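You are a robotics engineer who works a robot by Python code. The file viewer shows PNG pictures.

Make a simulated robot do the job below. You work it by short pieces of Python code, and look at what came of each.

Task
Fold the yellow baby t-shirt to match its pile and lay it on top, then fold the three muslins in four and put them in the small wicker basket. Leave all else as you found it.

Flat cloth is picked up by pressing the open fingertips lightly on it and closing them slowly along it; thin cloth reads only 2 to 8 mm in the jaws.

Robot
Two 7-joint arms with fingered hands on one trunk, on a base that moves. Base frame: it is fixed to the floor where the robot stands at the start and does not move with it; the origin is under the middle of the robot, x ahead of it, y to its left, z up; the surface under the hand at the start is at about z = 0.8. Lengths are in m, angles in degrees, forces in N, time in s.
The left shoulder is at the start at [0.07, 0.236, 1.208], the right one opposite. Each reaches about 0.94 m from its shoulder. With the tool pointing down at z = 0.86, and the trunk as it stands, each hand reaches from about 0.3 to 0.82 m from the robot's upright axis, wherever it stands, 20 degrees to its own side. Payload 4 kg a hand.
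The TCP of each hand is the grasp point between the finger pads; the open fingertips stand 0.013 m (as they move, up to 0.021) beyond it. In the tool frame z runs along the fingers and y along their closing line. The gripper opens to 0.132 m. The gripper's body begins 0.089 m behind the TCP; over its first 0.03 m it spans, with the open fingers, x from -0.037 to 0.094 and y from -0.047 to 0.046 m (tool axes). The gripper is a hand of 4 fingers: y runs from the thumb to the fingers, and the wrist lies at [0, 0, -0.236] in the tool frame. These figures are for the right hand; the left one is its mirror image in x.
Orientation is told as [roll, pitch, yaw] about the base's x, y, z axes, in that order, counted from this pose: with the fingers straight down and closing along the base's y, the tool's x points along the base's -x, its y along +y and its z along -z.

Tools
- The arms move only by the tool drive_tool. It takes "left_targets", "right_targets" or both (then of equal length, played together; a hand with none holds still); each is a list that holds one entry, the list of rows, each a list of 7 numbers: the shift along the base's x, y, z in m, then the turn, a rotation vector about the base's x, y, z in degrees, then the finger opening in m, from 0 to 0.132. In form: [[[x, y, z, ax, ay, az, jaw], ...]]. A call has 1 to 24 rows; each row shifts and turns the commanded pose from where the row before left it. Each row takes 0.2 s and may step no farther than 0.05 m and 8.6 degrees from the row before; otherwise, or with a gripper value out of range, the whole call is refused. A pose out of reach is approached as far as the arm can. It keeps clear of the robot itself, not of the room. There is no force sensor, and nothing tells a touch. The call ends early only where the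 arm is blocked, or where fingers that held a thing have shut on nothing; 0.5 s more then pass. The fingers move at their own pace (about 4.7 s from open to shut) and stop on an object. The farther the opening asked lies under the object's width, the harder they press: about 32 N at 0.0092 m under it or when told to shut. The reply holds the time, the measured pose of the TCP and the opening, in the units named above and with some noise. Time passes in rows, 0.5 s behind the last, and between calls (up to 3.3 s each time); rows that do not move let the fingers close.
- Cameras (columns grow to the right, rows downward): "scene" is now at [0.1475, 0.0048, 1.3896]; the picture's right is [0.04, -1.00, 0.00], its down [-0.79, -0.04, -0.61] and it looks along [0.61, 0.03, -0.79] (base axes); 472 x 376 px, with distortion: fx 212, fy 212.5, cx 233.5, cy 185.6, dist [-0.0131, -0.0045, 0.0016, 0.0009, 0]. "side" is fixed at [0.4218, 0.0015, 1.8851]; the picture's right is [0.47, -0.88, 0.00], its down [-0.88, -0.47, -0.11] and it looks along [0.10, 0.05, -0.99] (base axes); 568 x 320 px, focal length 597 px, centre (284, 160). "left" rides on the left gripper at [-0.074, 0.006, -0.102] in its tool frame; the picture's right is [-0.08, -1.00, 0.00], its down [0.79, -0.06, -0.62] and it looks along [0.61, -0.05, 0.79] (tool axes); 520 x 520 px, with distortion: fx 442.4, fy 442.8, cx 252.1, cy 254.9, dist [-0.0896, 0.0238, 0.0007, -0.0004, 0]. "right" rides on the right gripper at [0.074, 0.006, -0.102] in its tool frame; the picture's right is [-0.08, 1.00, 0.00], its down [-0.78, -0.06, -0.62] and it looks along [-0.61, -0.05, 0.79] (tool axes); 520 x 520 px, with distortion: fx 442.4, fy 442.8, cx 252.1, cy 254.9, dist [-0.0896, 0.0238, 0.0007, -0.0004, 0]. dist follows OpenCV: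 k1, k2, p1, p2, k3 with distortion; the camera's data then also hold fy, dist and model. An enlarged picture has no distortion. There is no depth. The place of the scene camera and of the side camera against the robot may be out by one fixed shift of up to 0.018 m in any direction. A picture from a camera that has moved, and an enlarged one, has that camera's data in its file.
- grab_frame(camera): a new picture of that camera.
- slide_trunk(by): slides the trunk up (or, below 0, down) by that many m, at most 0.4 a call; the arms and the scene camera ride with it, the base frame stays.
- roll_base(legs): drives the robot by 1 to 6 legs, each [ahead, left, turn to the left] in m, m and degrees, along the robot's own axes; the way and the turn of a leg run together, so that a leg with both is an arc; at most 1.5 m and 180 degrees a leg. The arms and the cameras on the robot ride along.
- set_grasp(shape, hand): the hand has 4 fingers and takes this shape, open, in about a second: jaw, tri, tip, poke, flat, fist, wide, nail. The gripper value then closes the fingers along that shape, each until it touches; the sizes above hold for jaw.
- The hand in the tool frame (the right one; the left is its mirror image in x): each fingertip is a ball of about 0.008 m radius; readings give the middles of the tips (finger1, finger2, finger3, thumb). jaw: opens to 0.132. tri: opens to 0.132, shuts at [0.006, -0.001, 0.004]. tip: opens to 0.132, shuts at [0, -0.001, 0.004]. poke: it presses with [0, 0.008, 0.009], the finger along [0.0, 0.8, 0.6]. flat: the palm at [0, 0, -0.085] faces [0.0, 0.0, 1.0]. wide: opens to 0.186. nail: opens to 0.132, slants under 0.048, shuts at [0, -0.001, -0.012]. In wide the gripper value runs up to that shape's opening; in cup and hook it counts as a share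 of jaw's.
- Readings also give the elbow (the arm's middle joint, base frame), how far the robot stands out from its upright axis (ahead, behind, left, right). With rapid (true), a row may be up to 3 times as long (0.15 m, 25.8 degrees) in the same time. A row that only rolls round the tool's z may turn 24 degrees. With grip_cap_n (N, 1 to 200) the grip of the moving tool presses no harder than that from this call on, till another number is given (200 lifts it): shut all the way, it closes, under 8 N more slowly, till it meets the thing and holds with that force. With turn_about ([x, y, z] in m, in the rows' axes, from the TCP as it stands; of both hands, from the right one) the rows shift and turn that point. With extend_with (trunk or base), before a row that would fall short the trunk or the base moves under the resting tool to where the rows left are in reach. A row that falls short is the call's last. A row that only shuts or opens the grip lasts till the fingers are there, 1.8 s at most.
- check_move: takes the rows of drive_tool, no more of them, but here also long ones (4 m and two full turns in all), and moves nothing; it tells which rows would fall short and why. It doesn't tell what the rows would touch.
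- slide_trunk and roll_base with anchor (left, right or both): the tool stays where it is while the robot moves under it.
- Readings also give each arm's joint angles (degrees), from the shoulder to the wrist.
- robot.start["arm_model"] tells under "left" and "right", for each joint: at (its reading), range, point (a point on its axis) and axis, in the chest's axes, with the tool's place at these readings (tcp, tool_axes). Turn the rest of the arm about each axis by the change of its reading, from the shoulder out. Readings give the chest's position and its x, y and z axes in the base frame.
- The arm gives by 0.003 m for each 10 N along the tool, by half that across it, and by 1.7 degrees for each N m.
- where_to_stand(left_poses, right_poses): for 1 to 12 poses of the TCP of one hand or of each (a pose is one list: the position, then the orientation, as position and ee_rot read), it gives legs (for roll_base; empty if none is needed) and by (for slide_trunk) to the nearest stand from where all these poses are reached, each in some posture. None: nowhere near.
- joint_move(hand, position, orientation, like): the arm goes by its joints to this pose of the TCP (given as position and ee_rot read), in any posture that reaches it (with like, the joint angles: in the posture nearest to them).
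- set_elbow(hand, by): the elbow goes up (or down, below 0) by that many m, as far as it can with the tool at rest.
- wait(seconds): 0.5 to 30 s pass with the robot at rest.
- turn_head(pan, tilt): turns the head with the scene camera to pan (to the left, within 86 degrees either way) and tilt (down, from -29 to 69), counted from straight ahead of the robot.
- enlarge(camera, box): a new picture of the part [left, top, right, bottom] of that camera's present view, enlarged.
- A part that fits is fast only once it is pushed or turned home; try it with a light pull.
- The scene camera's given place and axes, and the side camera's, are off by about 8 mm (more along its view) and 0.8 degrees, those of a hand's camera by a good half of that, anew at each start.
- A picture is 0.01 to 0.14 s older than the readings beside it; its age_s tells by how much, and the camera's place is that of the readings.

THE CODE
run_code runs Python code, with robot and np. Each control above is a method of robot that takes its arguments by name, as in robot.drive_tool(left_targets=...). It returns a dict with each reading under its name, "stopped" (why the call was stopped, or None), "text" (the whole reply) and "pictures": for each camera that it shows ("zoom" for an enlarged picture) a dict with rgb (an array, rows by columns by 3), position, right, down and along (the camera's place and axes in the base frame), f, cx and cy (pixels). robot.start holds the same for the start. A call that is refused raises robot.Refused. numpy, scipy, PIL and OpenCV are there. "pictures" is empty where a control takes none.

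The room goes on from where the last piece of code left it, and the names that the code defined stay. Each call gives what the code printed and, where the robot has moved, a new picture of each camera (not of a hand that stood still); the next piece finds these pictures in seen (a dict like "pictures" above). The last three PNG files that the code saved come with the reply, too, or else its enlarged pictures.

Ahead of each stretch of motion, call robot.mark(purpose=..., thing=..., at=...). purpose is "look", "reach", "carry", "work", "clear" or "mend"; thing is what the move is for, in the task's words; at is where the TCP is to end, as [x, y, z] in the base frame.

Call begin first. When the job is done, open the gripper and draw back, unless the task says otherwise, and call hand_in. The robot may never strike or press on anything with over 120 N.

Request:
begin()

```text
The code runs in /workdir/runs/start0.
clock: 0.0
left_position: [0.4287, 0.2221, 0.9219]
left_ee_rot: [-0.3, 0.4, 0.2]
left_grip_width: 0.1319
left_shape: jaw
left_fingertips: [[-0.0228, 0.0743, 0.0052], [-0.0004, 0.0739, 0.0048], [0.024, 0.0737, 0.0049], [-0.0001, -0.0754, 0.0037]]
left_joint angles: [121.1, 45.3, -123.4, 126.7, -68.9, 11.3, -102.7]
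left_elbow: [0.304, 0.4639, 1.329]
right_position: [0.5018, -0.1366, 0.933]
right_ee_rot: [-0.4, 0.2, -0.4]
right_grip_width: 0.1319
right_shape: jaw
right_fingertips: [[0.0228, 0.0747, 0.0053], [-0.0008, 0.0744, 0.0047], [-0.0224, 0.0738, 0.005], [0.0004, -0.0748, 0.0037]]
right_joint angles: [115.1, 28.2, -116.7, 108.3, -70.0, 16.4, 78.2]
right_elbow: [0.3651, -0.3751, 1.331]
trunk travel left (down, up): [-0.688, 0.252]
robot x, y, heading: [0.0019, -0.0004, -0.1]
stands out: [0.55, 0.29, 0.54, 0.45]
chest position: [0.0042, 0.0004, 1.208]
chest axes: [[1.0, 0.0, -0.0036], [0.0, 1.0, -0.0004], [0.0036, 0.0004, 1.0]]
head pan, tilt: [2.6, 52.0]
at 0 s; pictures: scene, right, left, side
```

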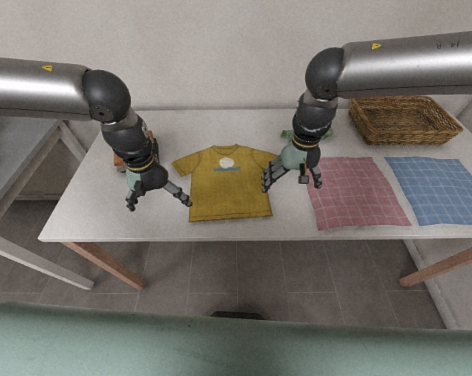

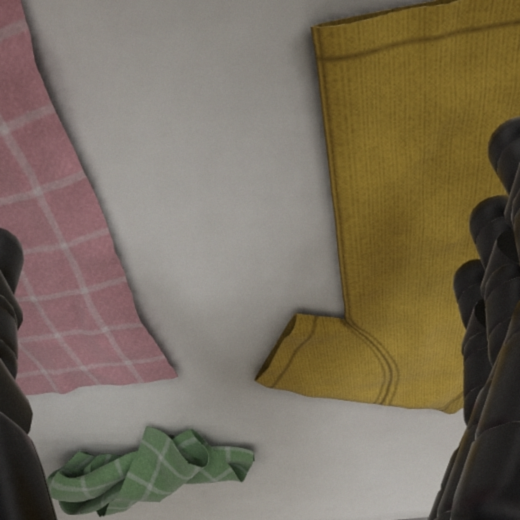

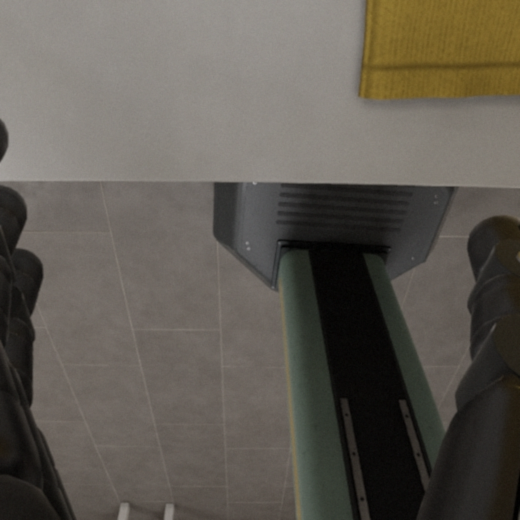

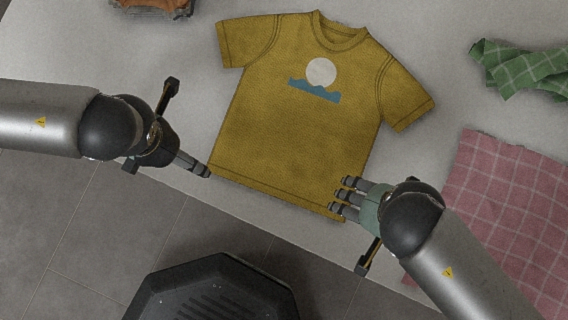

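```python
import json
print(robot.start.keys())
for k,v in robot.start['pictures'].items():
    print(k,{a:(b if a!='rgb' else b.shape) for a,b in v.items()})
print(robot.start['arm_model'])
r=robot.enlarge(camera='scene',box=[80,90,240,220])
r=robot.enlarge(camera='scene',box=[250,80,472,250])
r=robot.enlarge(camera='side',box=[80,0,240,90])
```

```text
dict_keys(['stopped', 'text', 'clock', 'left_position', 'left_ee_rot', 'left_grip_width', 'left_shape', 'left_fingertips', 'left_joint angles', 'left_elbow', 'right_position', 'right_ee_rot', 'right_grip_width', 'right_shape', 'right_fingertips', 'right_joint angles', 'right_elbow', 'trunk travel left (down, up)', 'robot x, y, heading', 'stands out', 'chest position', 'chest axes', 'head pan, tilt', 'pictures', 'arm_model'])
scene {'position': array([0.1475, 0.0048, 1.3896]), 'right': array([ 4.45e-02, -9.99e-01,  3.00e-04]), 'down': array([-0.7894, -0.0354, -0.6128]), 'along': array([ 0.6122,  0.0271, -0.7902]), 'f': 212.0, 'cx': 233.5, 'cy': 185.6, 'fy': 212.5, 'dist': array([-0.0131, -0.0045,  0.0016,  0.0009,  0.    ]), 'model': 'radial', 'age_s': 0.042, 'rgb': (376, 472, 3)}
right {'position': array([ 0.4281, -0.1305,  1.0349]), 'right': array([ 0.0853,  0.9964, -0.0073]), 'down': array([ 0.7871, -0.0629,  0.6136]), 'along': array([ 0.6108, -0.058 , -0.7896]), 'f': 442.4, 'cx': 252.1, 'cy': 254.9, 'fy': 442.8, 'dist': array([-0.0896,  0.0238,  0.0007, -0.0004,  0.    ]), 'model': 'radial', 'age_s': 0.028, 'rgb': (520, 520, 3)}
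left {'position': array([0.5033, 0.229 , 1.0224]), 'right': array([ 0.0802, -0.9967,  0.0048]), 'down': array([-0.78  , -0.0597,  0.6229]), 'along': array([-0.6206, -0.0536, -0.7823]), 'f': 442.4, 'cx': 252.1, 'cy': 254.9, 'fy': 442.8, 'dist': array([-0.0896,  0.0238,  0.0007, -0.0004,  0.    ]), 'model': 'radial', 'age_s': 0.036, 'rgb': (520, 520, 3)}
side {'position': array([4.2180e-01, 1.5000e-03, 1.8851e+00]), 'right': array([ 0.4737, -0.8807,  0.    ]), 'down': array([-0.8752, -0.4708, -0.1109]), 'along': array([ 0.0977,  0.0525, -0.9938]), 'f': 597.1, 'cx': 284.0, 'cy': 160.0, 'age_s': 0.029, 'rgb': (320, 568, 3)}
{'left': {'at': [121.05, 45.28, -123.44, 126.67, -68.85, 11.3, -102.69], 'range': [[-66.0, 170.0], [-23.0, 147.0], [-147.0, 147.0], [2.0, 144.0], [-84.0, 84.0], [-115.0, 115.0], [-172.0, 172.0]], 'point': [[0.0657, 0.1617, 0.0006], [0.0657, 0.235, 0.0006], [0.1284, 0.309, 0.0387], [0.2995, 0.4633, 0.1224], [0.407, 0.2194, 0.0306], [0.4221, 0.2225, -0.0464], [0.4221, 0.2222, -0.1014]], 'axis': [[0.0, -1.0, -0.0004], [-0.5189, -0.0004, 0.8548], [-0.6015, -0.7103, -0.3654], [0.0982, 0.3882, -0.9163], [-0.9559, -0.2192, -0.1953], [-0.2226, 0.9749, -0.0046], [-0.0004, 0.0046, 1.0]], 'slides': [False, False, False, False, False, False, False], 'tcp': [0.4222, 0.2214, -0.2827], 'tool_axes': [[-1.0, -0.003, -0.0004], [-0.003, 1.0, -0.0046], [0.0004, -0.0046, -1.0]]}, 'right': {'at': [115.11, 28.2, -116.71, 108.29, -70.02, 16.41, 78.19], 'range': [[-66.0, 170.0], [-23.0, 147.0], [-147.0, 147.0], [2.0, 144.0], [-84.0, 84.0], [-115.0, 115.0], [-172.0, 172.0]], 'point': [[0.0657, -0.1628, 0.0004], [0.0657, -0.2361, 0.0004], [0.1487, -0.2853, 0.0397], [0.3604, -0.3755, 0.1242], [0.4724, -0.1309, 0.0401], [0.4943, -0.136, -0.0351], [0.4945, -0.1364, -0.0901]], 'axis':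 [[0.0, -1.0, -0.0004], [0.4277, 0.0004, -0.9039], [0.7966, -0.4727, 0.3767], [-0.19, 0.3957, 0.8985], [0.9364, -0.2018, 0.2869], [0.2122, 0.9772, -0.0052], [0.0034, -0.0061, -1.0]], 'slides': [False, False, False, False, False, False, False], 'tcp': [0.4951, -0.1375, -0.2714], 'tool_axes': [[-1.0, 0.0076, -0.0034], [0.0076, 1.0, -0.0061], [0.0034, -0.0061, -1.0]]}}
at 0 s; pictures: 002_zoom.png, 003_zoom.png, 004_zoom.png
```

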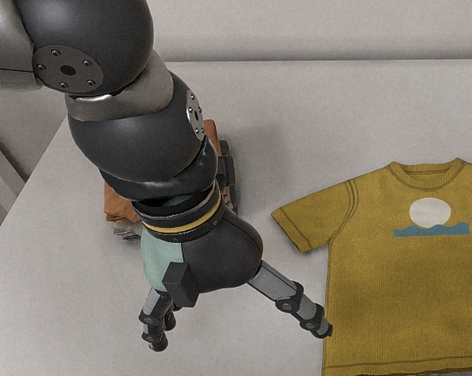

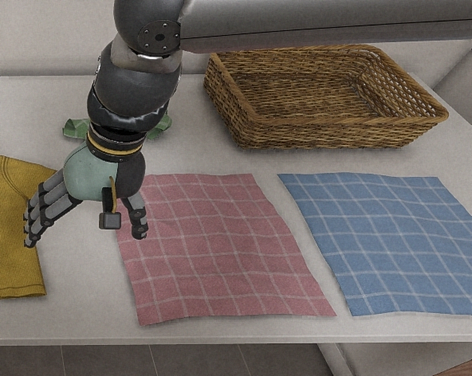

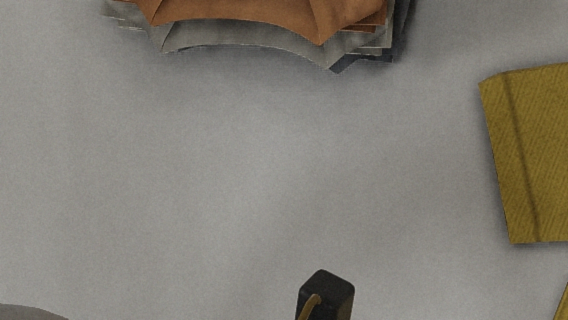

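```python
import cv2
from PIL import Image, ImageDraw
from scipy.spatial.transform import Rotation as Rot
np.set_printoptions(precision=4,suppress=True)
def ray(p,uv):
    fx=p['f'];fy=p.get('fy',fx)
    K=np.array([[fx,0,p['cx']],[0,fy,p['cy']],[0,0,1.]])
    d=p.get('dist',None)
    if d is not None:
        x,y=cv2.undistortPoints(np.array([[uv]],float),K,np.array(d,float))[0,0]
    else:
        x=(uv[0]-p['cx'])/fx;y=(uv[1]-p['cy'])/fy
    v=x*np.array(p['right'])+y*np.array(p['down'])+np.array(p['along'])
    return np.array(p['position'],float),v/np.linalg.norm(v)
def onz(p,uv,z=0.8):
    o,v=ray(p,uv);return o+v*(z-o[2])/v[2]
def proj(p,X):
    X=np.atleast_2d(np.array(X,float))-np.array(p['position'])
    c=np.stack([X@np.array(p['right']),X@np.array(p['down']),X@np.array(p['along'])],1)
    fx=p['f'];fy=p.get('fy',fx)
    K=np.array([[fx,0,p['cx']],[0,fy,p['cy']],[0,0,1.]])
    d=p.get('dist',None); d=np.zeros(5) if d is None else np.array(d,float)
    return cv2.projectPoints(c,np.zeros(3),np.zeros(3),K,d)[0][:,0]
def tri(obs):
    A=np.zeros((3,3));b=np.zeros(3)
    for p,uv in obs:
        o,v=ray(p,uv);M=np.eye(3)-np.outer(v,v);A+=M;b+=M@o
    X=np.linalg.solve(A,b)
    return X,[float(np.linalg.norm(np.cross(X-ray(p,uv)[0],ray(p,uv)[1]))) for p,uv in obs]
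def ortho(p,xr,yr,z=0.8,res=0.001,grid=0.05):
    xs=np.arange(xr[1],xr[0],-res);ys=np.arange(yr[1],yr[0],-res)
    XX,YY=np.meshgrid(xs,ys,indexing='ij')
    P=np.stack([XX.ravel(),YY.ravel(),np.full(XX.size,z)],1)
    Xc=P-np.array(p['position'])
    zc=Xc@np.array(p['along']);x=Xc@np.array(p['right'])/zc;y=Xc@np.array(p['down'])/zc
    d=p.get('dist',None)
    r2=x*x+y*y
    if d is not None:
        k1,k2,p1,p2,k3=d;rad=1+k1*r2+k2*r2*r2+k3*r2**3
        x,y=x*rad+2*p1*x*y+p2*(r2+2*x*x),y*rad+p1*(r2+2*y*y)+2*p2*x*y
    u=(x*p['f']+p['cx']);v=(y*p.get('fy',p['f'])+p['cy'])
    bad=(zc<=0)|(r2>3);u[bad]=-10;v[bad]=-10
    im=cv2.remap(np.ascontiguousarray(p['rgb']),u.reshape(XX.shape).astype(np.float32),v.reshape(XX.shape).astype(np.float32),cv2.INTER_CUBIC)
    if grid:
        ov=im.copy()
        for gx in np.arange(np.ceil(xr[0]/grid)*grid,xr[1],grid):
            r_=int(round((xr[1]-gx)/res));cv2.line(ov,(0,r_),(im.shape[1],r_),(0,255,255),1);cv2.putText(im,'%.2f'%gx,(2,r_-2),0,0.35,(255,255,255),1);cv2.putText(ov,'%.2f'%gx,(2,r_-2),0,0.35,(255,255,255),1)
        for gy in np.arange(np.ceil(yr[0]/grid)*grid,yr[1],grid):
            c_=int(round((yr[1]-gy)/res));cv2.line(ov,(c_,0),(c_,im.shape[0]),(0,255,255),1);cv2.putText(im,'%.2f'%gy,(c_+2,10),0,0.35,(255,255,255),1);cv2.putText(ov,'%.2f'%gy,(c_+2,10),0,0.35,(255,255,255),1)
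        im=cv2.addWeighted(im,0.75,ov,0.25,0)
    return im
def save(im,name): Image.fromarray(im).save(name)
S0=robot.start['pictures']
save(ortho(S0['scene'],(0.3,1.05),(-1.0,0.6),res=0.0015,grid=0.1),'a.png')
save(ortho(S0['side'],(0.3,0.9),(-0.5,0.5),res=0.001),'b.png')
save(ortho(S0['right'],(0.3,0.9),(-0.5,0.2),res=0.001),'c.png')
```

```text
at 0 s; pictures: a.png, b.png, c.png
```

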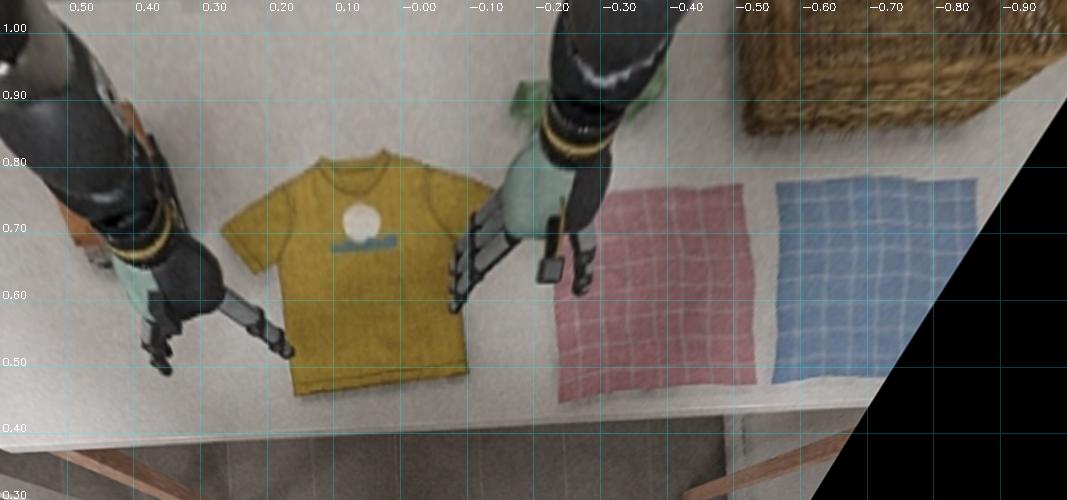

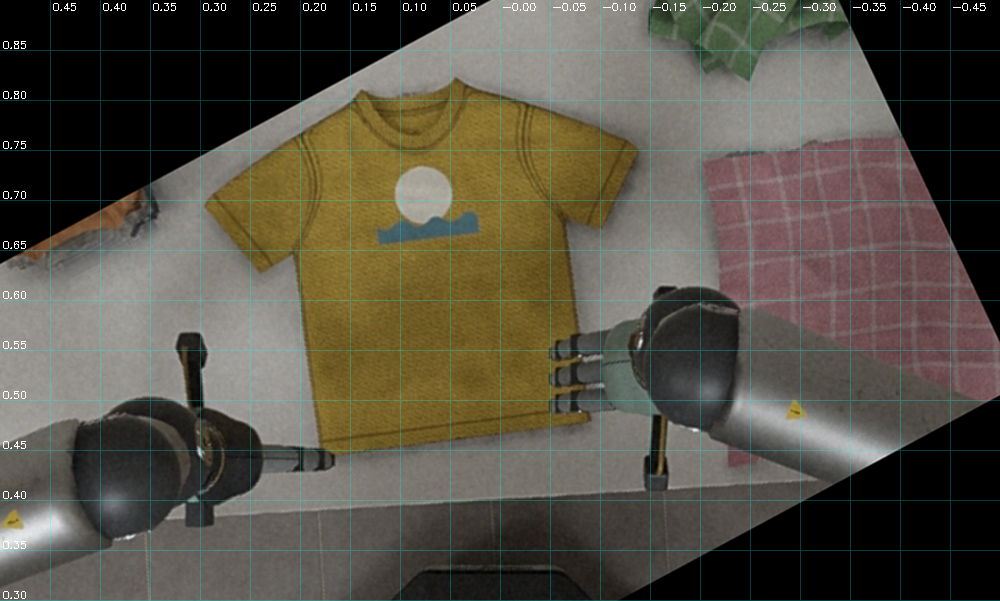

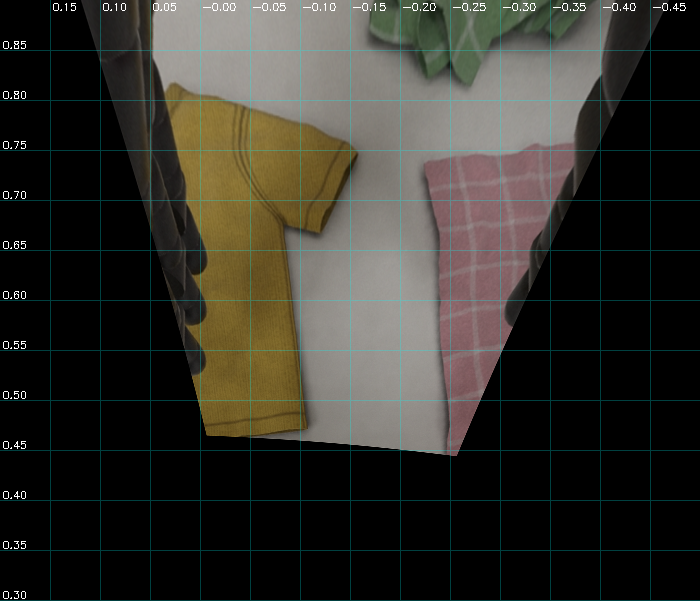

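```python
r1=robot.enlarge(camera='side',box=[100,0,205,50])
r2=robot.enlarge(camera='side',box=[440,20,568,130])
r3=robot.enlarge(camera='scene',box=[100,115,180,185])
```

```text
at 0 s; pictures: 005_zoom.png, 006_zoom.png, 007_zoom.png
```

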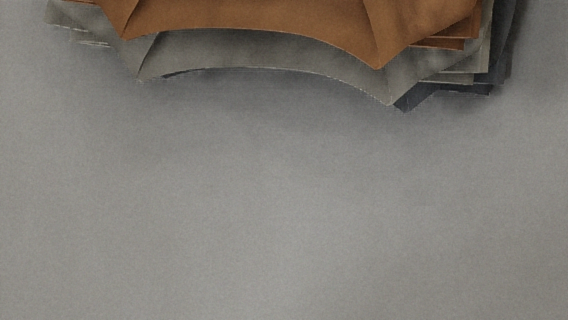

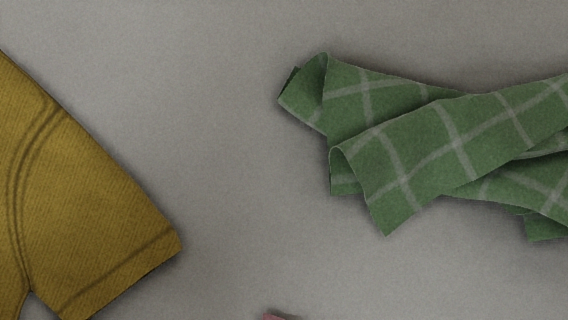

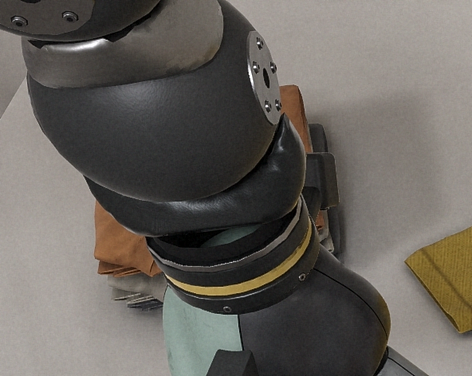

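```python
R0=Rot.from_matrix(np.diag([-1.,1,-1]))
def E(r,p,y): return Rot.from_euler('xyz',[r,p,y],degrees=True)
last=robot.start
cmd={h:dict(p=np.array(last[h+'_position'],float),R=E(*last[h+'_ee_rot']),j=0.132) for h in('left','right')}
def sync(h,r=None):
    r=r or last
    cmd[h]['p']=np.array(r[h+'_position'],float);cmd[h]['R']=E(*r[h+'_ee_rot'])
def seg(a,b,n=None,v=0.04,w=8.0,ease=False):
    # a,b: (p,R,j) -> list of poses, a excluded
    d=np.array(b[0])-np.array(a[0]);rv=(b[1]*a[1].inv()).as_rotvec()
    m=int(max(1,np.ceil(np.linalg.norm(d)/v-1e-9),np.ceil(np.degrees(np.linalg.norm(rv))/w-1e-9)))
    n=max(n or 0,m)
    out=[]
    for i in range(1,n+1):
        t=i/n
        out.append((np.array(a[0])+d*t,Rot.from_rotvec(rv*t)*a[1],b[2]))
    return out
def cur(h): return (cmd[h]['p'].copy(),cmd[h]['R'],cmd[h]['j'])
def path(h,wps,start=None):
    a=start or cur(h);out=[]
    for w in wps:
        b=(np.array(w[0],float),w[1] if w[1] is not None else a[1],w[2] if w[2] is not None else a[2])
        out+=seg(a,b,n=w[3] if len(w)>3 else None);a=b
    return out
def rows_of(h,poses):
    p,R,j=cur(h);rows=[]
    for q,Q,jj in poses:
        rows.append([*map(float,q-p),*map(float,np.degrees((Q*R.inv()).as_rotvec())),float(jj)]);p,R=q,Q
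    return rows
def status(r):
    for h in('left','right'):
        t=np.array(r[h+'_fingertips']);R=E(*r[h+'_ee_rot'])*R0
        tz=(R.apply(t)+np.array(r[h+'_position']))[:,2]-0.008
        print(h,'pos',r[h+'_position'],'rot',r[h+'_ee_rot'],'w',r[h+'_grip_width'],'err',(np.array(r[h+'_position'])-cmd[h]['p']).round(4),'tipz',tz.round(4))
    print('t',r['clock'],'stopped',r['stopped'],'base',r['robot x, y, heading'],'chest',r['chest position'])
def play(L=None,R=None,quiet=False,**kw):
    global last
    n=max(len(L or []),len(R or []))
    if L: L=L+[L[-1]]*(n-len(L))
    if R: R=R+[R[-1]]*(n-len(R))
    for i in range(0,n,24):
        a={}
        if L:a['left_targets']=[rows_of('left',L[i:i+24])]
        if R:a['right_targets']=[rows_of('right',R[i:i+24])]
        r=robot.drive_tool(**a,**kw);last=r
        for h,P in(('left',L),('right',R)):
            if P: q=P[i:i+24][-1];cmd[h].update(p=np.array(q[0],float),R=q[1],j=q[2])
        if r['stopped']:
            print('STOPPED',r['text']);
            for h,P in(('left',L),('right',R)):
                if P: sync(h)
            break
    if not quiet: status(r)
    return r
def check(L=None,R=None):
    n=max(len(L or []),len(R or []))
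    if L: L=L+[L[-1]]*(n-len(L))
    if R: R=R+[R[-1]]*(n-len(R))
    a={}
    if L:a['left_targets']=[rows_of('left',L)]
    if R:a['right_targets']=[rows_of('right',R)]
    r=robot.check_move(**a);print(r['text'] if isinstance(r,dict) else r);return r
tgt=[0.69,0.235,0.92]
L=path('left',[(tgt,E(0,0,6),0.05,9)])
check(L=L)
robot.mark(purpose='reach',thing='yellow baby t-shirt',at=tgt)
r=play(L=L)
print(r['text'])
z1=robot.enlarge(camera='scene',box=[95,110,185,190])
```

```text
every row is in reach
left fingertips at the last pose, as now bent (base frame): [[0.704, 0.31, 0.916], [0.681, 0.308, 0.916], [0.658, 0.306, 0.916], [0.697, 0.159, 0.917]]
left pos [0.6891, 0.2345, 0.9213] rot [0.0, -0.2, 5.8] w 0.0503 err [-0.0009 -0.0005  0.0013] tipz [0.9084 0.9081 0.9078 0.9088]
right pos [0.5014, -0.137, 0.933] rot [-0.4, 0.3, -0.4] w 0.1319 err [-0.0004 -0.0004  0.    ] tipz [0.9193 0.9198 0.9194 0.9218]
t 3.0 stopped None base [0.0019, -0.0004, -0.1] chest [0.0051, 0.0, 1.2079]
clock: 3.0
left_position: [0.6891, 0.2345, 0.9213]
left_ee_rot: [0.0, -0.2, 5.8]
left_grip_width: 0.0503
left_shape: jaw
left_fingertips: [[-0.0233, 0.0335, 0.005], [0.0002, 0.0331, 0.0052], [0.0231, 0.0325, 0.0054], [-0.0002, -0.0349, 0.0045]]
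left_joint angles: [108.2, 15.3, -132.5, 55.9, -67.1, 34.8, -132.9]
left_elbow: [0.401, 0.3049, 1.295]
right_position: [0.5014, -0.137, 0.933]
right_ee_rot: [-0.4, 0.3, -0.4]
right_grip_width: 0.1319
right_shape: jaw
right_fingertips: [[0.0228, 0.0747, 0.0053], [-0.0008, 0.0744, 0.0047], [-0.0224, 0.0738, 0.005], [0.0004, -0.0748, 0.0037]]
right_joint angles: [115.2, 28.3, -116.6, 108.5, -70.1, 16.4, 78.3]
right_elbow: [0.3651, -0.3751, 1.331]
left joints allow a turn about the tool's z of: [50.0, -320.0]
trunk travel left (down, up): [-0.688, 0.252]
robot x, y, heading: [0.0019, -0.0004, -0.1]
stands out: [0.79, 0.29, 0.39, 0.45]
chest position: [0.0051, 0.0, 1.2079]
chest axes: [[1.0, 0.0, -0.0042], [0.0, 1.0, -0.0001], [0.0042, 0.0001, 1.0]]
head pan, tilt: [2.6, 52.0]
at 3 s; pictures: scene, left, side, 010_zoom.png
```

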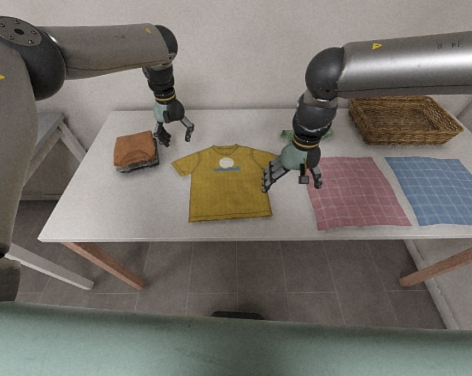

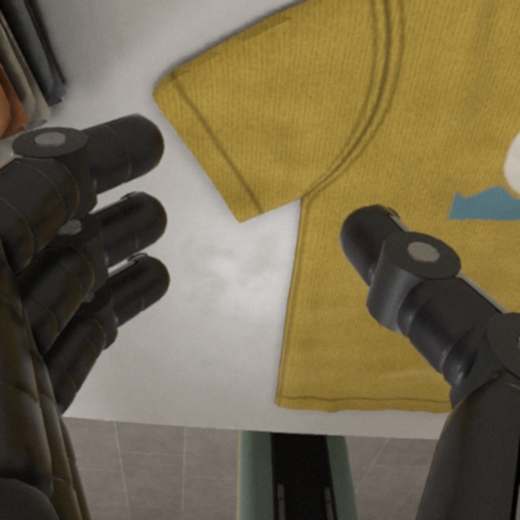

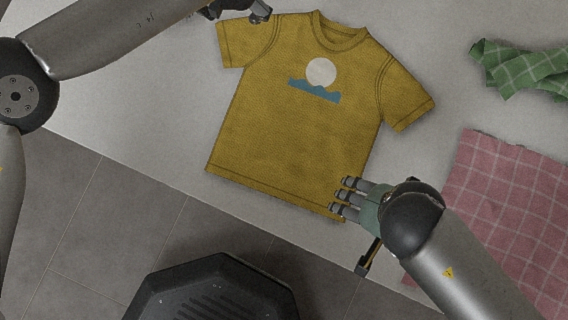

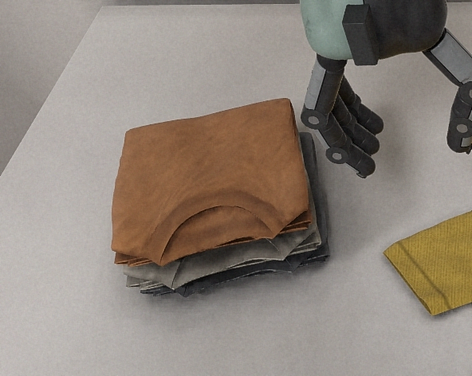

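```python
S1=dict(seen)
z1=robot.enlarge(camera='scene',box=[105,122,169,178])['pictures']['zoom']
print({a:(b if a!='rgb' else b.shape) for a,b in z1.items()})
save(cv2.resize(z1['rgb'],None,fx=2.2,fy=2.2,interpolation=cv2.INTER_CUBIC),'a.png')
save(ortho(z1,(0.55,0.9),(0.25,0.6),z=0.845,res=0.0005),'b.png')
save(ortho(S1['left'],(0.35,0.85),(0.0,0.5),z=0.8,res=0.0007),'c.png')
```

```text
{'position': array([0.1484, 0.0043, 1.3893]), 'right': array([ 0.0445, -0.999 , -0.0001]), 'down': array([-0.7898, -0.0351, -0.6123]), 'along': array([ 0.6117,  0.0273, -0.7906]), 'f': 1409.5, 'cx': 882.3, 'cy': 426.9, 'age_s': 0.038, 'rgb': (376, 472, 3)}
at 3 s; pictures: a.png, b.png, c.png
```

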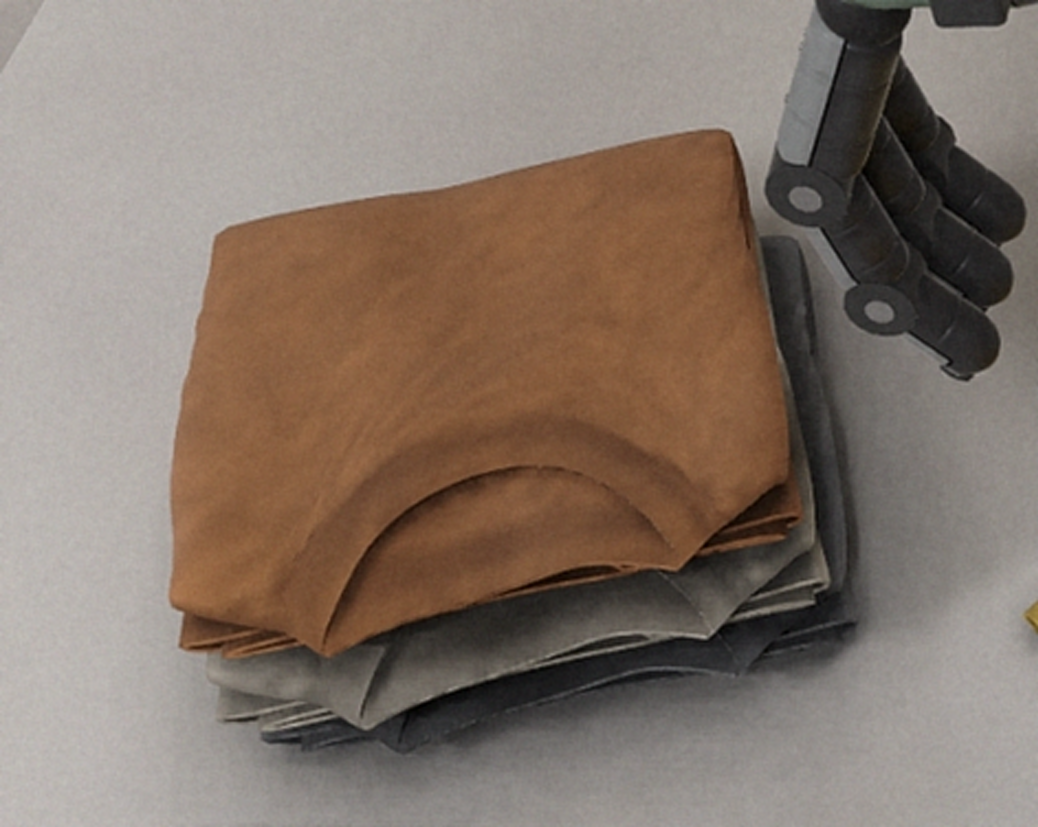

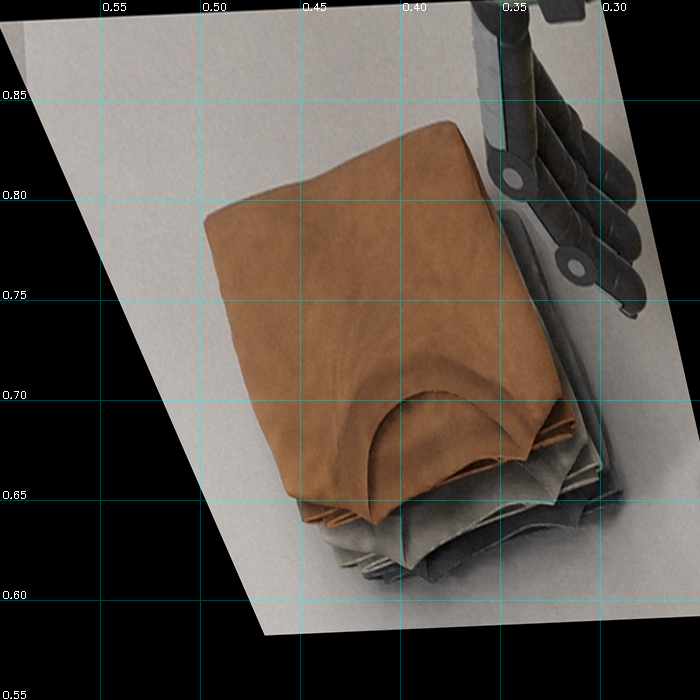

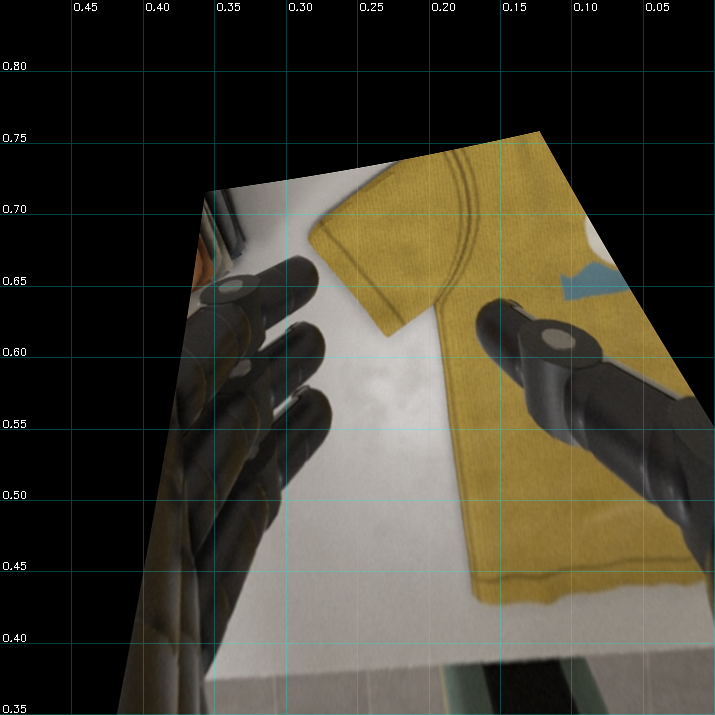

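```python
def ymask(rgb):
    h=cv2.cvtColor(cv2.GaussianBlur(np.ascontiguousarray(rgb),(3,3),0),cv2.COLOR_RGB2HSV)
    return ((h[...,0]>=17)&(h[...,0]<=32)&(h[...,1]>110)&(h[...,2]>55)).astype(np.uint8)
def poly(mask,eps=2.0):
    mask=cv2.morphologyEx(mask,cv2.MORPH_CLOSE,np.ones((3,3),np.uint8))
    c=max(cv2.findContours(mask,cv2.RETR_EXTERNAL,cv2.CHAIN_APPROX_NONE)[0],key=cv2.contourArea)
    return cv2.approxPolyDP(c,eps,True)[:,0]
zs=robot.enlarge(camera='scene',box=[165,130,295,233])['pictures']['zoom']
for nm,p,e in(('scenezoom',zs,3),('side',S1['side'],2),('L0',S0['left'],4),('L1',S1['left'],4),('R0',S0['right'],4)):
    print(nm)
    for uv in poly(ymask(p['rgb']),e): print('  ',uv,onz(p,uv,0.8)[:2].round(3))
```

```text
scenezoom
   [408  93] [ 0.764 -0.142]
   [272  59] [0.813 0.008]
   [258  52] [0.824 0.024]
   [237  60] [0.809 0.047]
   [195  62] [0.804 0.095]
   [177  57] [0.811 0.116]
   [ 28 118] [0.708 0.264]
   [ 23 124] [0.699 0.268]
   [ 59 170] [0.638 0.217]
   [ 90 160] [0.653 0.188]
   [ 96 163] [0.649 0.182]
   [ 86 333] [0.457 0.158]
   [388 312] [ 0.489 -0.102]
   [371 227] [ 0.581 -0.092]
   [359 230] [ 0.577 -0.081]
   [350 223] [ 0.585 -0.073]
   [356 205] [ 0.607 -0.079]
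   [350 203] [ 0.609 -0.074]
   [355 182] [ 0.636 -0.079]
   [349 180] [ 0.638 -0.074]
   [349 172] [ 0.648 -0.074]
   [356 157] [ 0.669 -0.082]
   [355 145] [ 0.685 -0.081]
   [365 140] [ 0.693 -0.092]
   [380 115] [ 0.729 -0.11 ]
side
   [218  22] [0.699 0.291]
   [216  27] [0.689 0.29 ]
   [224  66] [0.631 0.241]
   [243  66] [0.647 0.209]
   [244  72] [0.638 0.202]
   [205 169] [0.446 0.178]
   [344 221] [ 0.482 -0.089]
   [344 218] [ 0.487 -0.087]
   [329 211] [ 0.485 -0.057]
   [327 205] [ 0.493 -0.049]
   [330 202] [ 0.5   -0.051]
   [349 205] [ 0.512 -0.084]
   [335 197] [ 0.513 -0.055]
   [334 192] [ 0.52  -0.049]
   [337 189] [ 0.527 -0.051]
   [354 190] [ 0.54  -0.079]
   [342 184] [ 0.54  -0.055]
   [341 179] [ 0.547 -0.049]
   [345 176] [ 0.555 -0.053]
   [360 176] [ 0.568 -0.077]
   [380 122] [ 0.674 -0.064]
   [385 120] [ 0.682 -0.07 ]
   [399 131] [ 0.676 -0.102]
   [433 106] [ 0.747 -0.136]
   [431  98] [ 0.759 -0.126]
   [365  28] [0.82  0.043]
   [352  29] [0.806 0.064]
   [324  18] [0.8  0.12]
   [317  10] [0.808 0.139]
   [304  14] [0.789 0.157]
   [271  15] [0.758 0.21 ]
   [266  21] [0.744 0.213]
   [255  24] [0.729 0.228]
   [247  18] [0.732 0.247]
L0
   [367   0] [0.478 0.174]
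   [361  96] [0.434 0.167]
   [519  94] [0.443 0.085]
   [519   0] [0.486 0.103]
L1
   [167  75] [0.694 0.278]
   [154  98] [0.681 0.284]
   [239 220] [0.616 0.23 ]
   [301 198] [0.637 0.197]
   [276 402] [0.435 0.168]
   [326 411] [0.429 0.121]
   [396 408] [0.443 0.059]
   [452 413] [0.443 0.004]
   [449 385] [0.482 0.027]
   [409 339] [0.532 0.085]
   [383 327] [0.542 0.11 ]
   [369 313] [0.554 0.125]
   [367 285] [0.579 0.136]
   [344 257] [0.6   0.159]
   [338 235] [0.616 0.168]
   [359 209] [0.636 0.161]
   [392 210] [0.639 0.141]
   [413 232] [0.626 0.122]
   [449 246] [0.62  0.094]
   [463 273] [0.601 0.075]
   [519 313] [0.573 0.014]
   [519 221] [0.647 0.059]
   [446 218] [0.64  0.106]
   [455 191] [0.659 0.109]
   [469 195] [0.658 0.099]
   [501 184] [0.668 0.084]
   [519 197] [0.662 0.068]
   [502 173] [0.675 0.087]
   [507 148] [0.69  0.092]
   [519 132] [0.7  0.09]
   [519   0] [0.758 0.123]
   [305   0] [0.738 0.219]
R0
   [519   0] [ 0.465 -0.006]
   [432   0] [ 0.463 -0.049]
   [312  27] [ 0.472 -0.107]
   [345 318] [ 0.676 -0.083]
   [295 314] [ 0.668 -0.12 ]
   [283 332] [ 0.688 -0.13 ]
   [289 333] [ 0.689 -0.126]
   [281 335] [ 0.691 -0.132]
   [257 381] [ 0.749 -0.155]
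   [313 396] [ 0.775 -0.107]
   [448 412] [0.815 0.023]
   [463 405] [0.804 0.036]
   [465 327] [0.695 0.013]
   [453 277] [ 0.641 -0.007]
   [464 263] [ 0.629 -0.002]
   [479 259] [0.626 0.008]
   [469 229] [ 0.6   -0.004]
   [472 211] [ 0.586 -0.005]
   [486 198] [0.577 0.001]
   [507 194] [0.575 0.014]
   [488 147] [ 0.542 -0.005]
   [495 131] [ 0.532 -0.003]
   [519 116] [0.524 0.009]
at 3 s; pictures: 013_zoom.png
```

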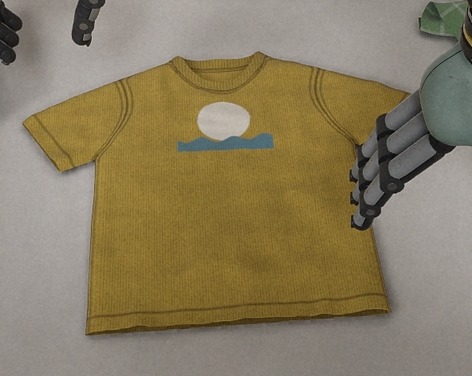

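```python
def tips(h,r=None):
    r=r or last
    return (E(*r[h+'_ee_rot'])*R0).apply(np.array(r[h+'_fingertips']))+np.array(r[h+'_position'])
def marked(p,X,scale=2):
    im=cv2.resize(p['rgb'],None,fx=scale,fy=scale,interpolation=cv2.INTER_CUBIC)
    for uv in proj(p,X):
        cv2.drawMarker(im,(int(round((uv[0]+.5)*scale-.5)),int(round((uv[1]+.5)*scale-.5))),(255,0,0),cv2.MARKER_CROSS,10,1)
    return im
T=np.vstack([tips('left'),tips('right')])
za=robot.enlarge(camera='scene',box=[145,105,215,161])['pictures']['zoom']
zb=robot.enlarge(camera='scene',box=[255,145,330,205])['pictures']['zoom']
zc=robot.enlarge(camera='side',box=[300,160,420,228])['pictures']['zoom']
save(marked(za,T),'a.png');save(marked(zb,T),'b.png');save(marked(zc,T),'c.png')
for z in(za,zb,zc):print(proj(z,T)*2)
```

```text
[[ 250.2316  446.0734]
 [ 238.4414  507.8499]
 [ 227.3587  570.4443]
 [ 510.3222  494.4378]
 [1593.732  1199.5625]
 [1591.2722 1104.5373]
 [1590.254  1024.1255]
 [2330.4275 1133.1621]]
[[-1150.8671   -85.6505]
 [-1161.9524   -27.5674]
 [-1172.3725    31.2847]
 [ -906.3263   -40.1776]
 [  112.3107   622.7904]
 [  109.998    533.4464]
 [  109.0407   457.8421]
 [  804.9622   560.3599]]
[[ -709.9752 -1511.9868]
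 [ -759.4557 -1393.2491]
 [ -806.7885 -1276.6064]
 [ -407.3413 -1255.3534]
 [  343.0057   506.9142]
 [  410.1895   385.4865]
 [  472.6183   276.0147]
 [ 1190.493    817.1581]]
at 3 s; pictures: a.png, b.png, c.png
```

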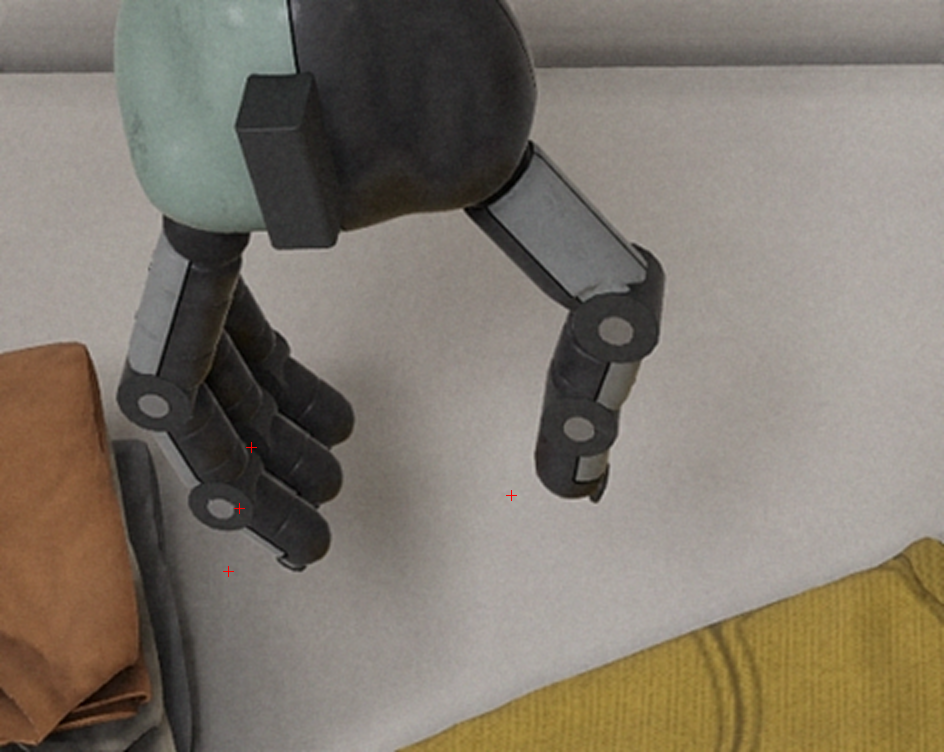

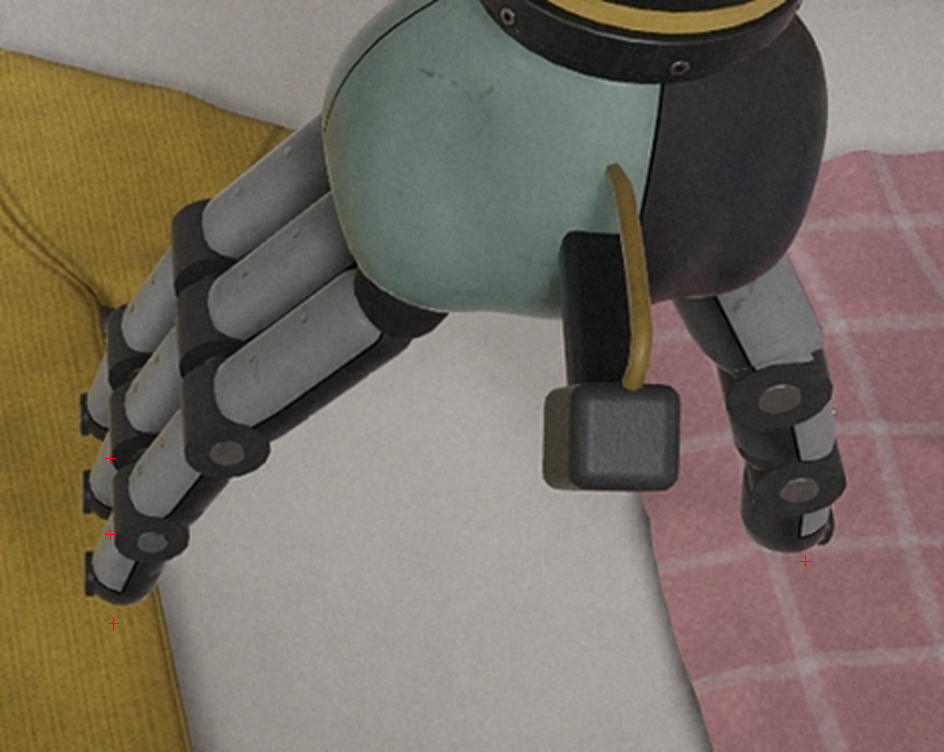

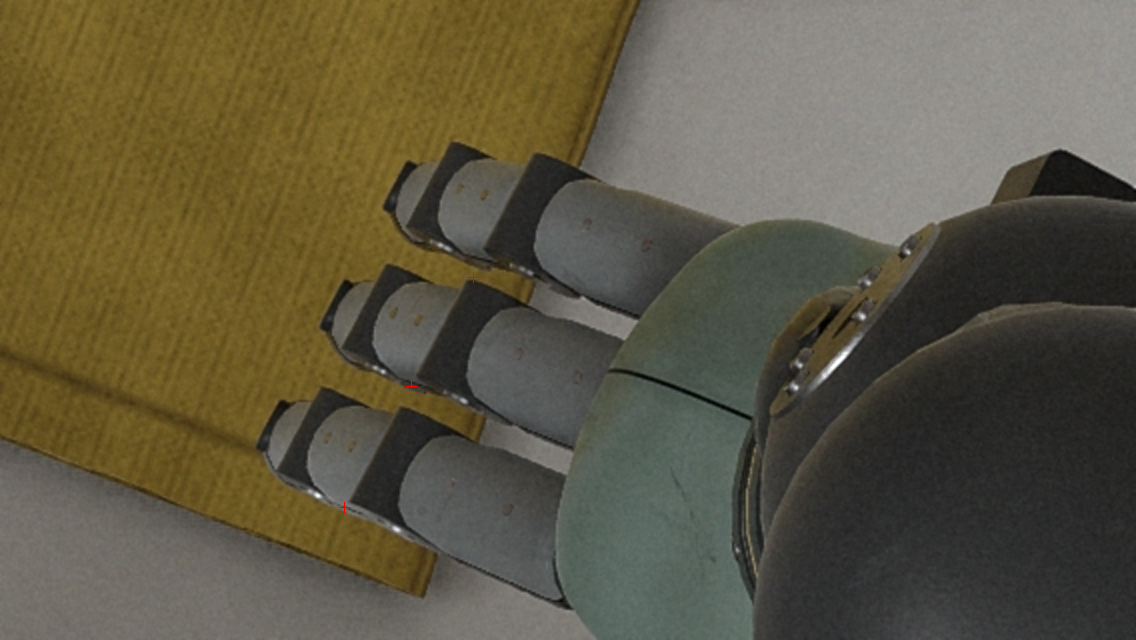

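```python
from scipy.optimize import least_squares
def adj(p,d):
    # d: 3 shift + 3 rot (deg) in the camera's own axes
    q=dict(p);A=np.stack([p['right'],p['down'],p['along']],1)
    U,_,Vt=np.linalg.svd(A);A=U@Vt
    q['position']=np.array(p['position'])+A@d[:3]
    B=A@Rot.from_rotvec(np.radians(d[3:6])).as_matrix()
    q['right'],q['down'],q['along']=B[:,0],B[:,1],B[:,2]
    return q
TL=tips('left');TR=tips('right')
h2=lambda u,v:((u+.5)/2-.5,(v+.5)/2-.5)
known=[('scene',za,h2(326,417),TL[0],'L1'),('scene',za,h2(314,477),TL[1],'L1'),('scene',za,h2(302,538),TL[2],'L1'),('scene',za,h2(568,466),TL[3],'L1'),
('scene',zb,h2(122,574),TR[0],'R0'),('scene',zb,h2(118,484),TR[1],'R0'),('scene',zb,h2(116,408),TR[2],'R0'),('scene',zb,h2(783,514),TR[3],'R0'),
('side',zc,h2(303,440),TR[0],'R0'),('side',zc,h2(365,322),TR[1],'R0'),('side',zc,h2(428,205),TR[2],'R0')]
print('L1 tips pred',proj(S1['left'],TL))
print('R0 tips pred',proj(S0['right'],TR))
obs={'HL':[('scene',zs,(85,335),None),('side',S1['side'],(204.5,169.5),None),('left',S0['left'],(360,98),'L0'),('left',S1['left'],(275,406),'L1')],
'HR':[('scene',zs,(390,312),None),('side',S1['side'],(344.5,222),None),('right',S0['right'],(311,27),'R0')],
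'SL1':[('scene',zs,(22,123),None),('side',S1['side'],(215,24),None),('left',S1['left'],(152,94),'L1')],
'SL2':[('scene',zs,(60,171),None),('side',S1['side'],(223.5,67.5),None),('left',S1['left'],(240,222),'L1')],
'AL':[('scene',zs,(97,160),None),('side',S1['side'],(245,67),None),('left',S1['left'],(301,198),'L1')],
'NR':[('scene',zs,(259,51),None),('side',S1['side'],(366,27),None),('right',S0['right'],(451,413),'R0')],
'NL':[('scene',zs,(177,56),None),('side',S1['side'],(317,9),None)],
'SR1':[('side',S1['side'],(435,105),None),('right',S0['right'],(255,380),'R0')],
'SR2':[('side',S1['side'],(399,132),None),('right',S0['right'],(296,313),'R0')],
'AR':[('side',S1['side'],(381,119),None),('right',S0['right'],(345,317),'R0')],
'WL':[('scene',zs,(177,151),None),('side',S1['side'],(286,85),None),('left',S1['left'],(449,219),'L1')],
'PK':[('side',S1['side'],(463,128),None),('right',S0['right'],(177,377),'R0')]}
cams=['scene','side','left','right'];views=['L0','L1','R0'];names=list(obs)
def unpack(x):
    C={c:x[6*i:6*i+6] for i,c in enumerate(cams)};k=24
    V={v:x[k+3*i:k+3*i+3] for i,v in enumerate(views)};k+=9
    z=x[k];k+=1
    P={n:np.array([x[k+2*i],x[k+2*i+1],z]) for i,n in enumerate(names)}
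    return C,V,z,P
def resid(x,pr=False):
    C,V,z,P=unpack(x);o=[]
    for c in cams:
        s=(0.01,0.6) if c in('scene','side') else (0.003,0.35)
        o+=list(C[c][:3]/s[0])+list(C[c][3:]/s[1])
    for v in views:o+=list(V[v]/0.0025)
    def e(c,p,uv,X,sig):
        q=adj(p,C[c]);d=np.linalg.norm(X-q['position']);r=(proj(q,X)[0]-np.array(uv))*d/p['f']
        if pr:print(c,(r*1000).round(1),end='; ')
        return list(r/sig)
    for c,p,uv,X,v in known:o+=e(c,p,uv,X+V[v],0.002)
    for n in names:
        if pr:print('\n',n,end=' ')
        for c,p,uv,v in obs[n]:o+=e(c,p,uv,P[n]-(V[v] if v else 0),0.002)
    return np.array(o)
x0=np.concatenate([np.zeros(33),[0.8]]+[onz(obs[n][0][1],obs[n][0][2])[:2] for n in names])
sol=least_squares(resid,x0,x_scale='jac');C,V,zt,P=unpack(sol.x);resid(sol.x,True)
print('\n',C,V,zt,sol.cost);print(P)
print('sigma z',np.sqrt(np.linalg.inv(sol.jac.T@sol.jac)[33,33]))
```

```text
L1 tips pred [[130.8514 148.5411]
 [139.2895 223.2138]
 [146.9266 281.7406]
 [370.098  238.1441]]
R0 tips pred [[529.3547 140.5925]
 [506.3065 216.5836]
 [486.1867 271.9985]
 [  9.8576 247.1322]]
scene [-1.2  0.6]; scene [-0.8  0.4]; scene [-0.2  0.1]; scene [1.3 0. ]; scene [-0.6 -0.9]; scene [-0.1  0.3]; scene [0.3 1.3]; scene [ 0.8 -0.2]; side [-0.5 -0.5]; side [ 0.3 -1. ]; side [0.2 0.3]; 
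 HL scene [ 0.2 -0.7]; side [-0.6  0.6]; left [ 0.4 -0.5]; left [-0.3  0.7]; 
 HR scene [ 1.1 -0.4]; side [-1.3  0.4]; right [0.1 0.6]; 
 SL1 scene [-0.3 -0.7]; side [-0.1 -0.4]; left [0.5 0.8]; 
 SL2 scene [-0.5  0.1]; side [0.2 0.4]; left [ 0.1 -0.4]; 
 AL scene [-1.4 -2.5]; side [-0.5 -0.1]; left [1.7 2.2]; 
 NR scene [ 0.7 -0.5]; side [-1.1  0.2]; right [-0.2  0.5]; 
 NL scene [-0.3 -0.9]; side [0.  0.7]; 
 SR1 side [0. 0.]; right [0.1 0. ]; 
 SR2 side [-0.7  0.4]; right [-0.4  0.9]; 
 AR side [1.3 0.7]; right [1.5 0.1]; 
 WL scene [1.  4.4]; side [ 1.9 -0.6]; left [-2.1 -3.1]; 
 PK side [ 0.9 -1. ]; right [ 0.3 -2.2]; 
 {'scene': array([-0.0022,  0.0103, -0.0243, -0.1156, -0.4515, -0.227 ]), 'side': array([ 0.0016,  0.0027, -0.0017, -0.4916,  0.2277,  0.0787]), 'left': array([ 0.0005, -0.0013,  0.0015,  0.0168, -0.0393, -0.1378]), 'right': array([ 0.0033, -0.0002,  0.001 ,  0.0831,  0.2858,  0.1381])} {'L0': array([ 0.0009, -0.0006, -0.0001]), 'L1': array([ 0.0009, -0.0012, -0.0003]), 'R0': array([-0.0002,  0.002 , -0.0004])} 0.8022935585788413 17.61474632420802
{'HL': array([0.4358, 0.1674, 0.8023]), 'HR': array([ 0.4718, -0.1008,  0.8023]), 'SL1': array([0.6849, 0.2822, 0.8023]), 'SL2': array([0.6191, 0.2276, 0.8023]), 'AL': array([0.6388, 0.1938, 0.8023]), 'NR': array([0.8124, 0.0315, 0.8023]), 'NL': array([0.7998, 0.1272, 0.8023]), 'SR1': array([ 0.7418, -0.1497,  0.8023]), 'SR2': array([ 0.665 , -0.1135,  0.8023]), 'AR': array([ 0.6715, -0.0752,  0.8023]), 'WL': array([0.6464, 0.1089, 0.8023]), 'PK': array([ 0.7292, -0.2146,  0.8023])}
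sigma z 0.003054107840945039
at 3 s; pictures: none, as the robot has not moved
```

```python
CAL=dict(C)
def cal(p,c): return adj(p,CAL[c])
def zoom(c,box): return cal(robot.enlarge(camera=c,box=box)['pictures']['zoom'],c)
def pic(c): return cal(robot.grab_frame(camera=c)['pictures'][c],c)
ps=cal(r1['pictures']['zoom'],'side');pz=cal(z1,'scene')
s22=lambda u,v:((u+.5)/2.2-.5,(v+.5)/2.2-.5)
print(tri([(ps,(123,38)),(pz,s22(326,655))]))
print(tri([(ps,(380,69)),(pz,s22(682,569))]))
print(tri([(ps,(408,111)),(pz,s22(743,675))]))
print(tri([(ps,(392,105)),(pz,s22(712,638))]))
print(tri([(ps,(138,79)),(pz,s22(362,729))]))
save(ortho(pz,(0.55,0.9),(0.25,0.6),z=0.845,res=0.0005),'b.png')
save(ortho(cal(S1['side'],'side'),(0.35,0.9),(-0.3,0.45),z=0.802,res=0.0008),'a.png')
hem=(P['HL']+P['HR'])/2;neck=(P['NL']+P['NR'])/2
a=(neck-hem);print(hem,neck,np.linalg.norm(a),np.degrees(np.arctan2(a[1],a[0])))
U=a/np.linalg.norm(a);W=np.array([-U[1],U[0],0])
for n in names:print(n,round((P[n]-hem)@U,3),round((P[n]-hem)@W,3))
```

```text
(array([0.6237, 0.4319, 0.8437]), [0.0007953990316999166, 0.0007953990317000156])
(array([0.654 , 0.3507, 0.8469]), [0.00032261498214694427, 0.0003226149821470393])
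(array([0.6545, 0.3481, 0.8075]), [0.0005682130821453976, 0.000568213082145278])
(array([0.6494, 0.348 , 0.8269]), [0.00012661863937406658, 0.00012661863937390804])
(array([0.6176, 0.4288, 0.8235]), [0.0006615653112502698, 0.0006615653112503997])
[0.4538 0.0333 0.8023] [0.8061 0.0793 0.8023] 0.3553179862218586 7.442772895005525
HL -0.0 0.135
HR 0.0 -0.135
SL1 0.261 0.217
SL2 0.189 0.171
AL 0.204 0.135
NR 0.355 -0.048
NL 0.355 0.048
SR1 0.262 -0.219
SR2 0.19 -0.173
AR 0.202 -0.136
WL 0.201 0.05
PK 0.241 -0.281
at 3 s; pictures: b.png, a.png
```

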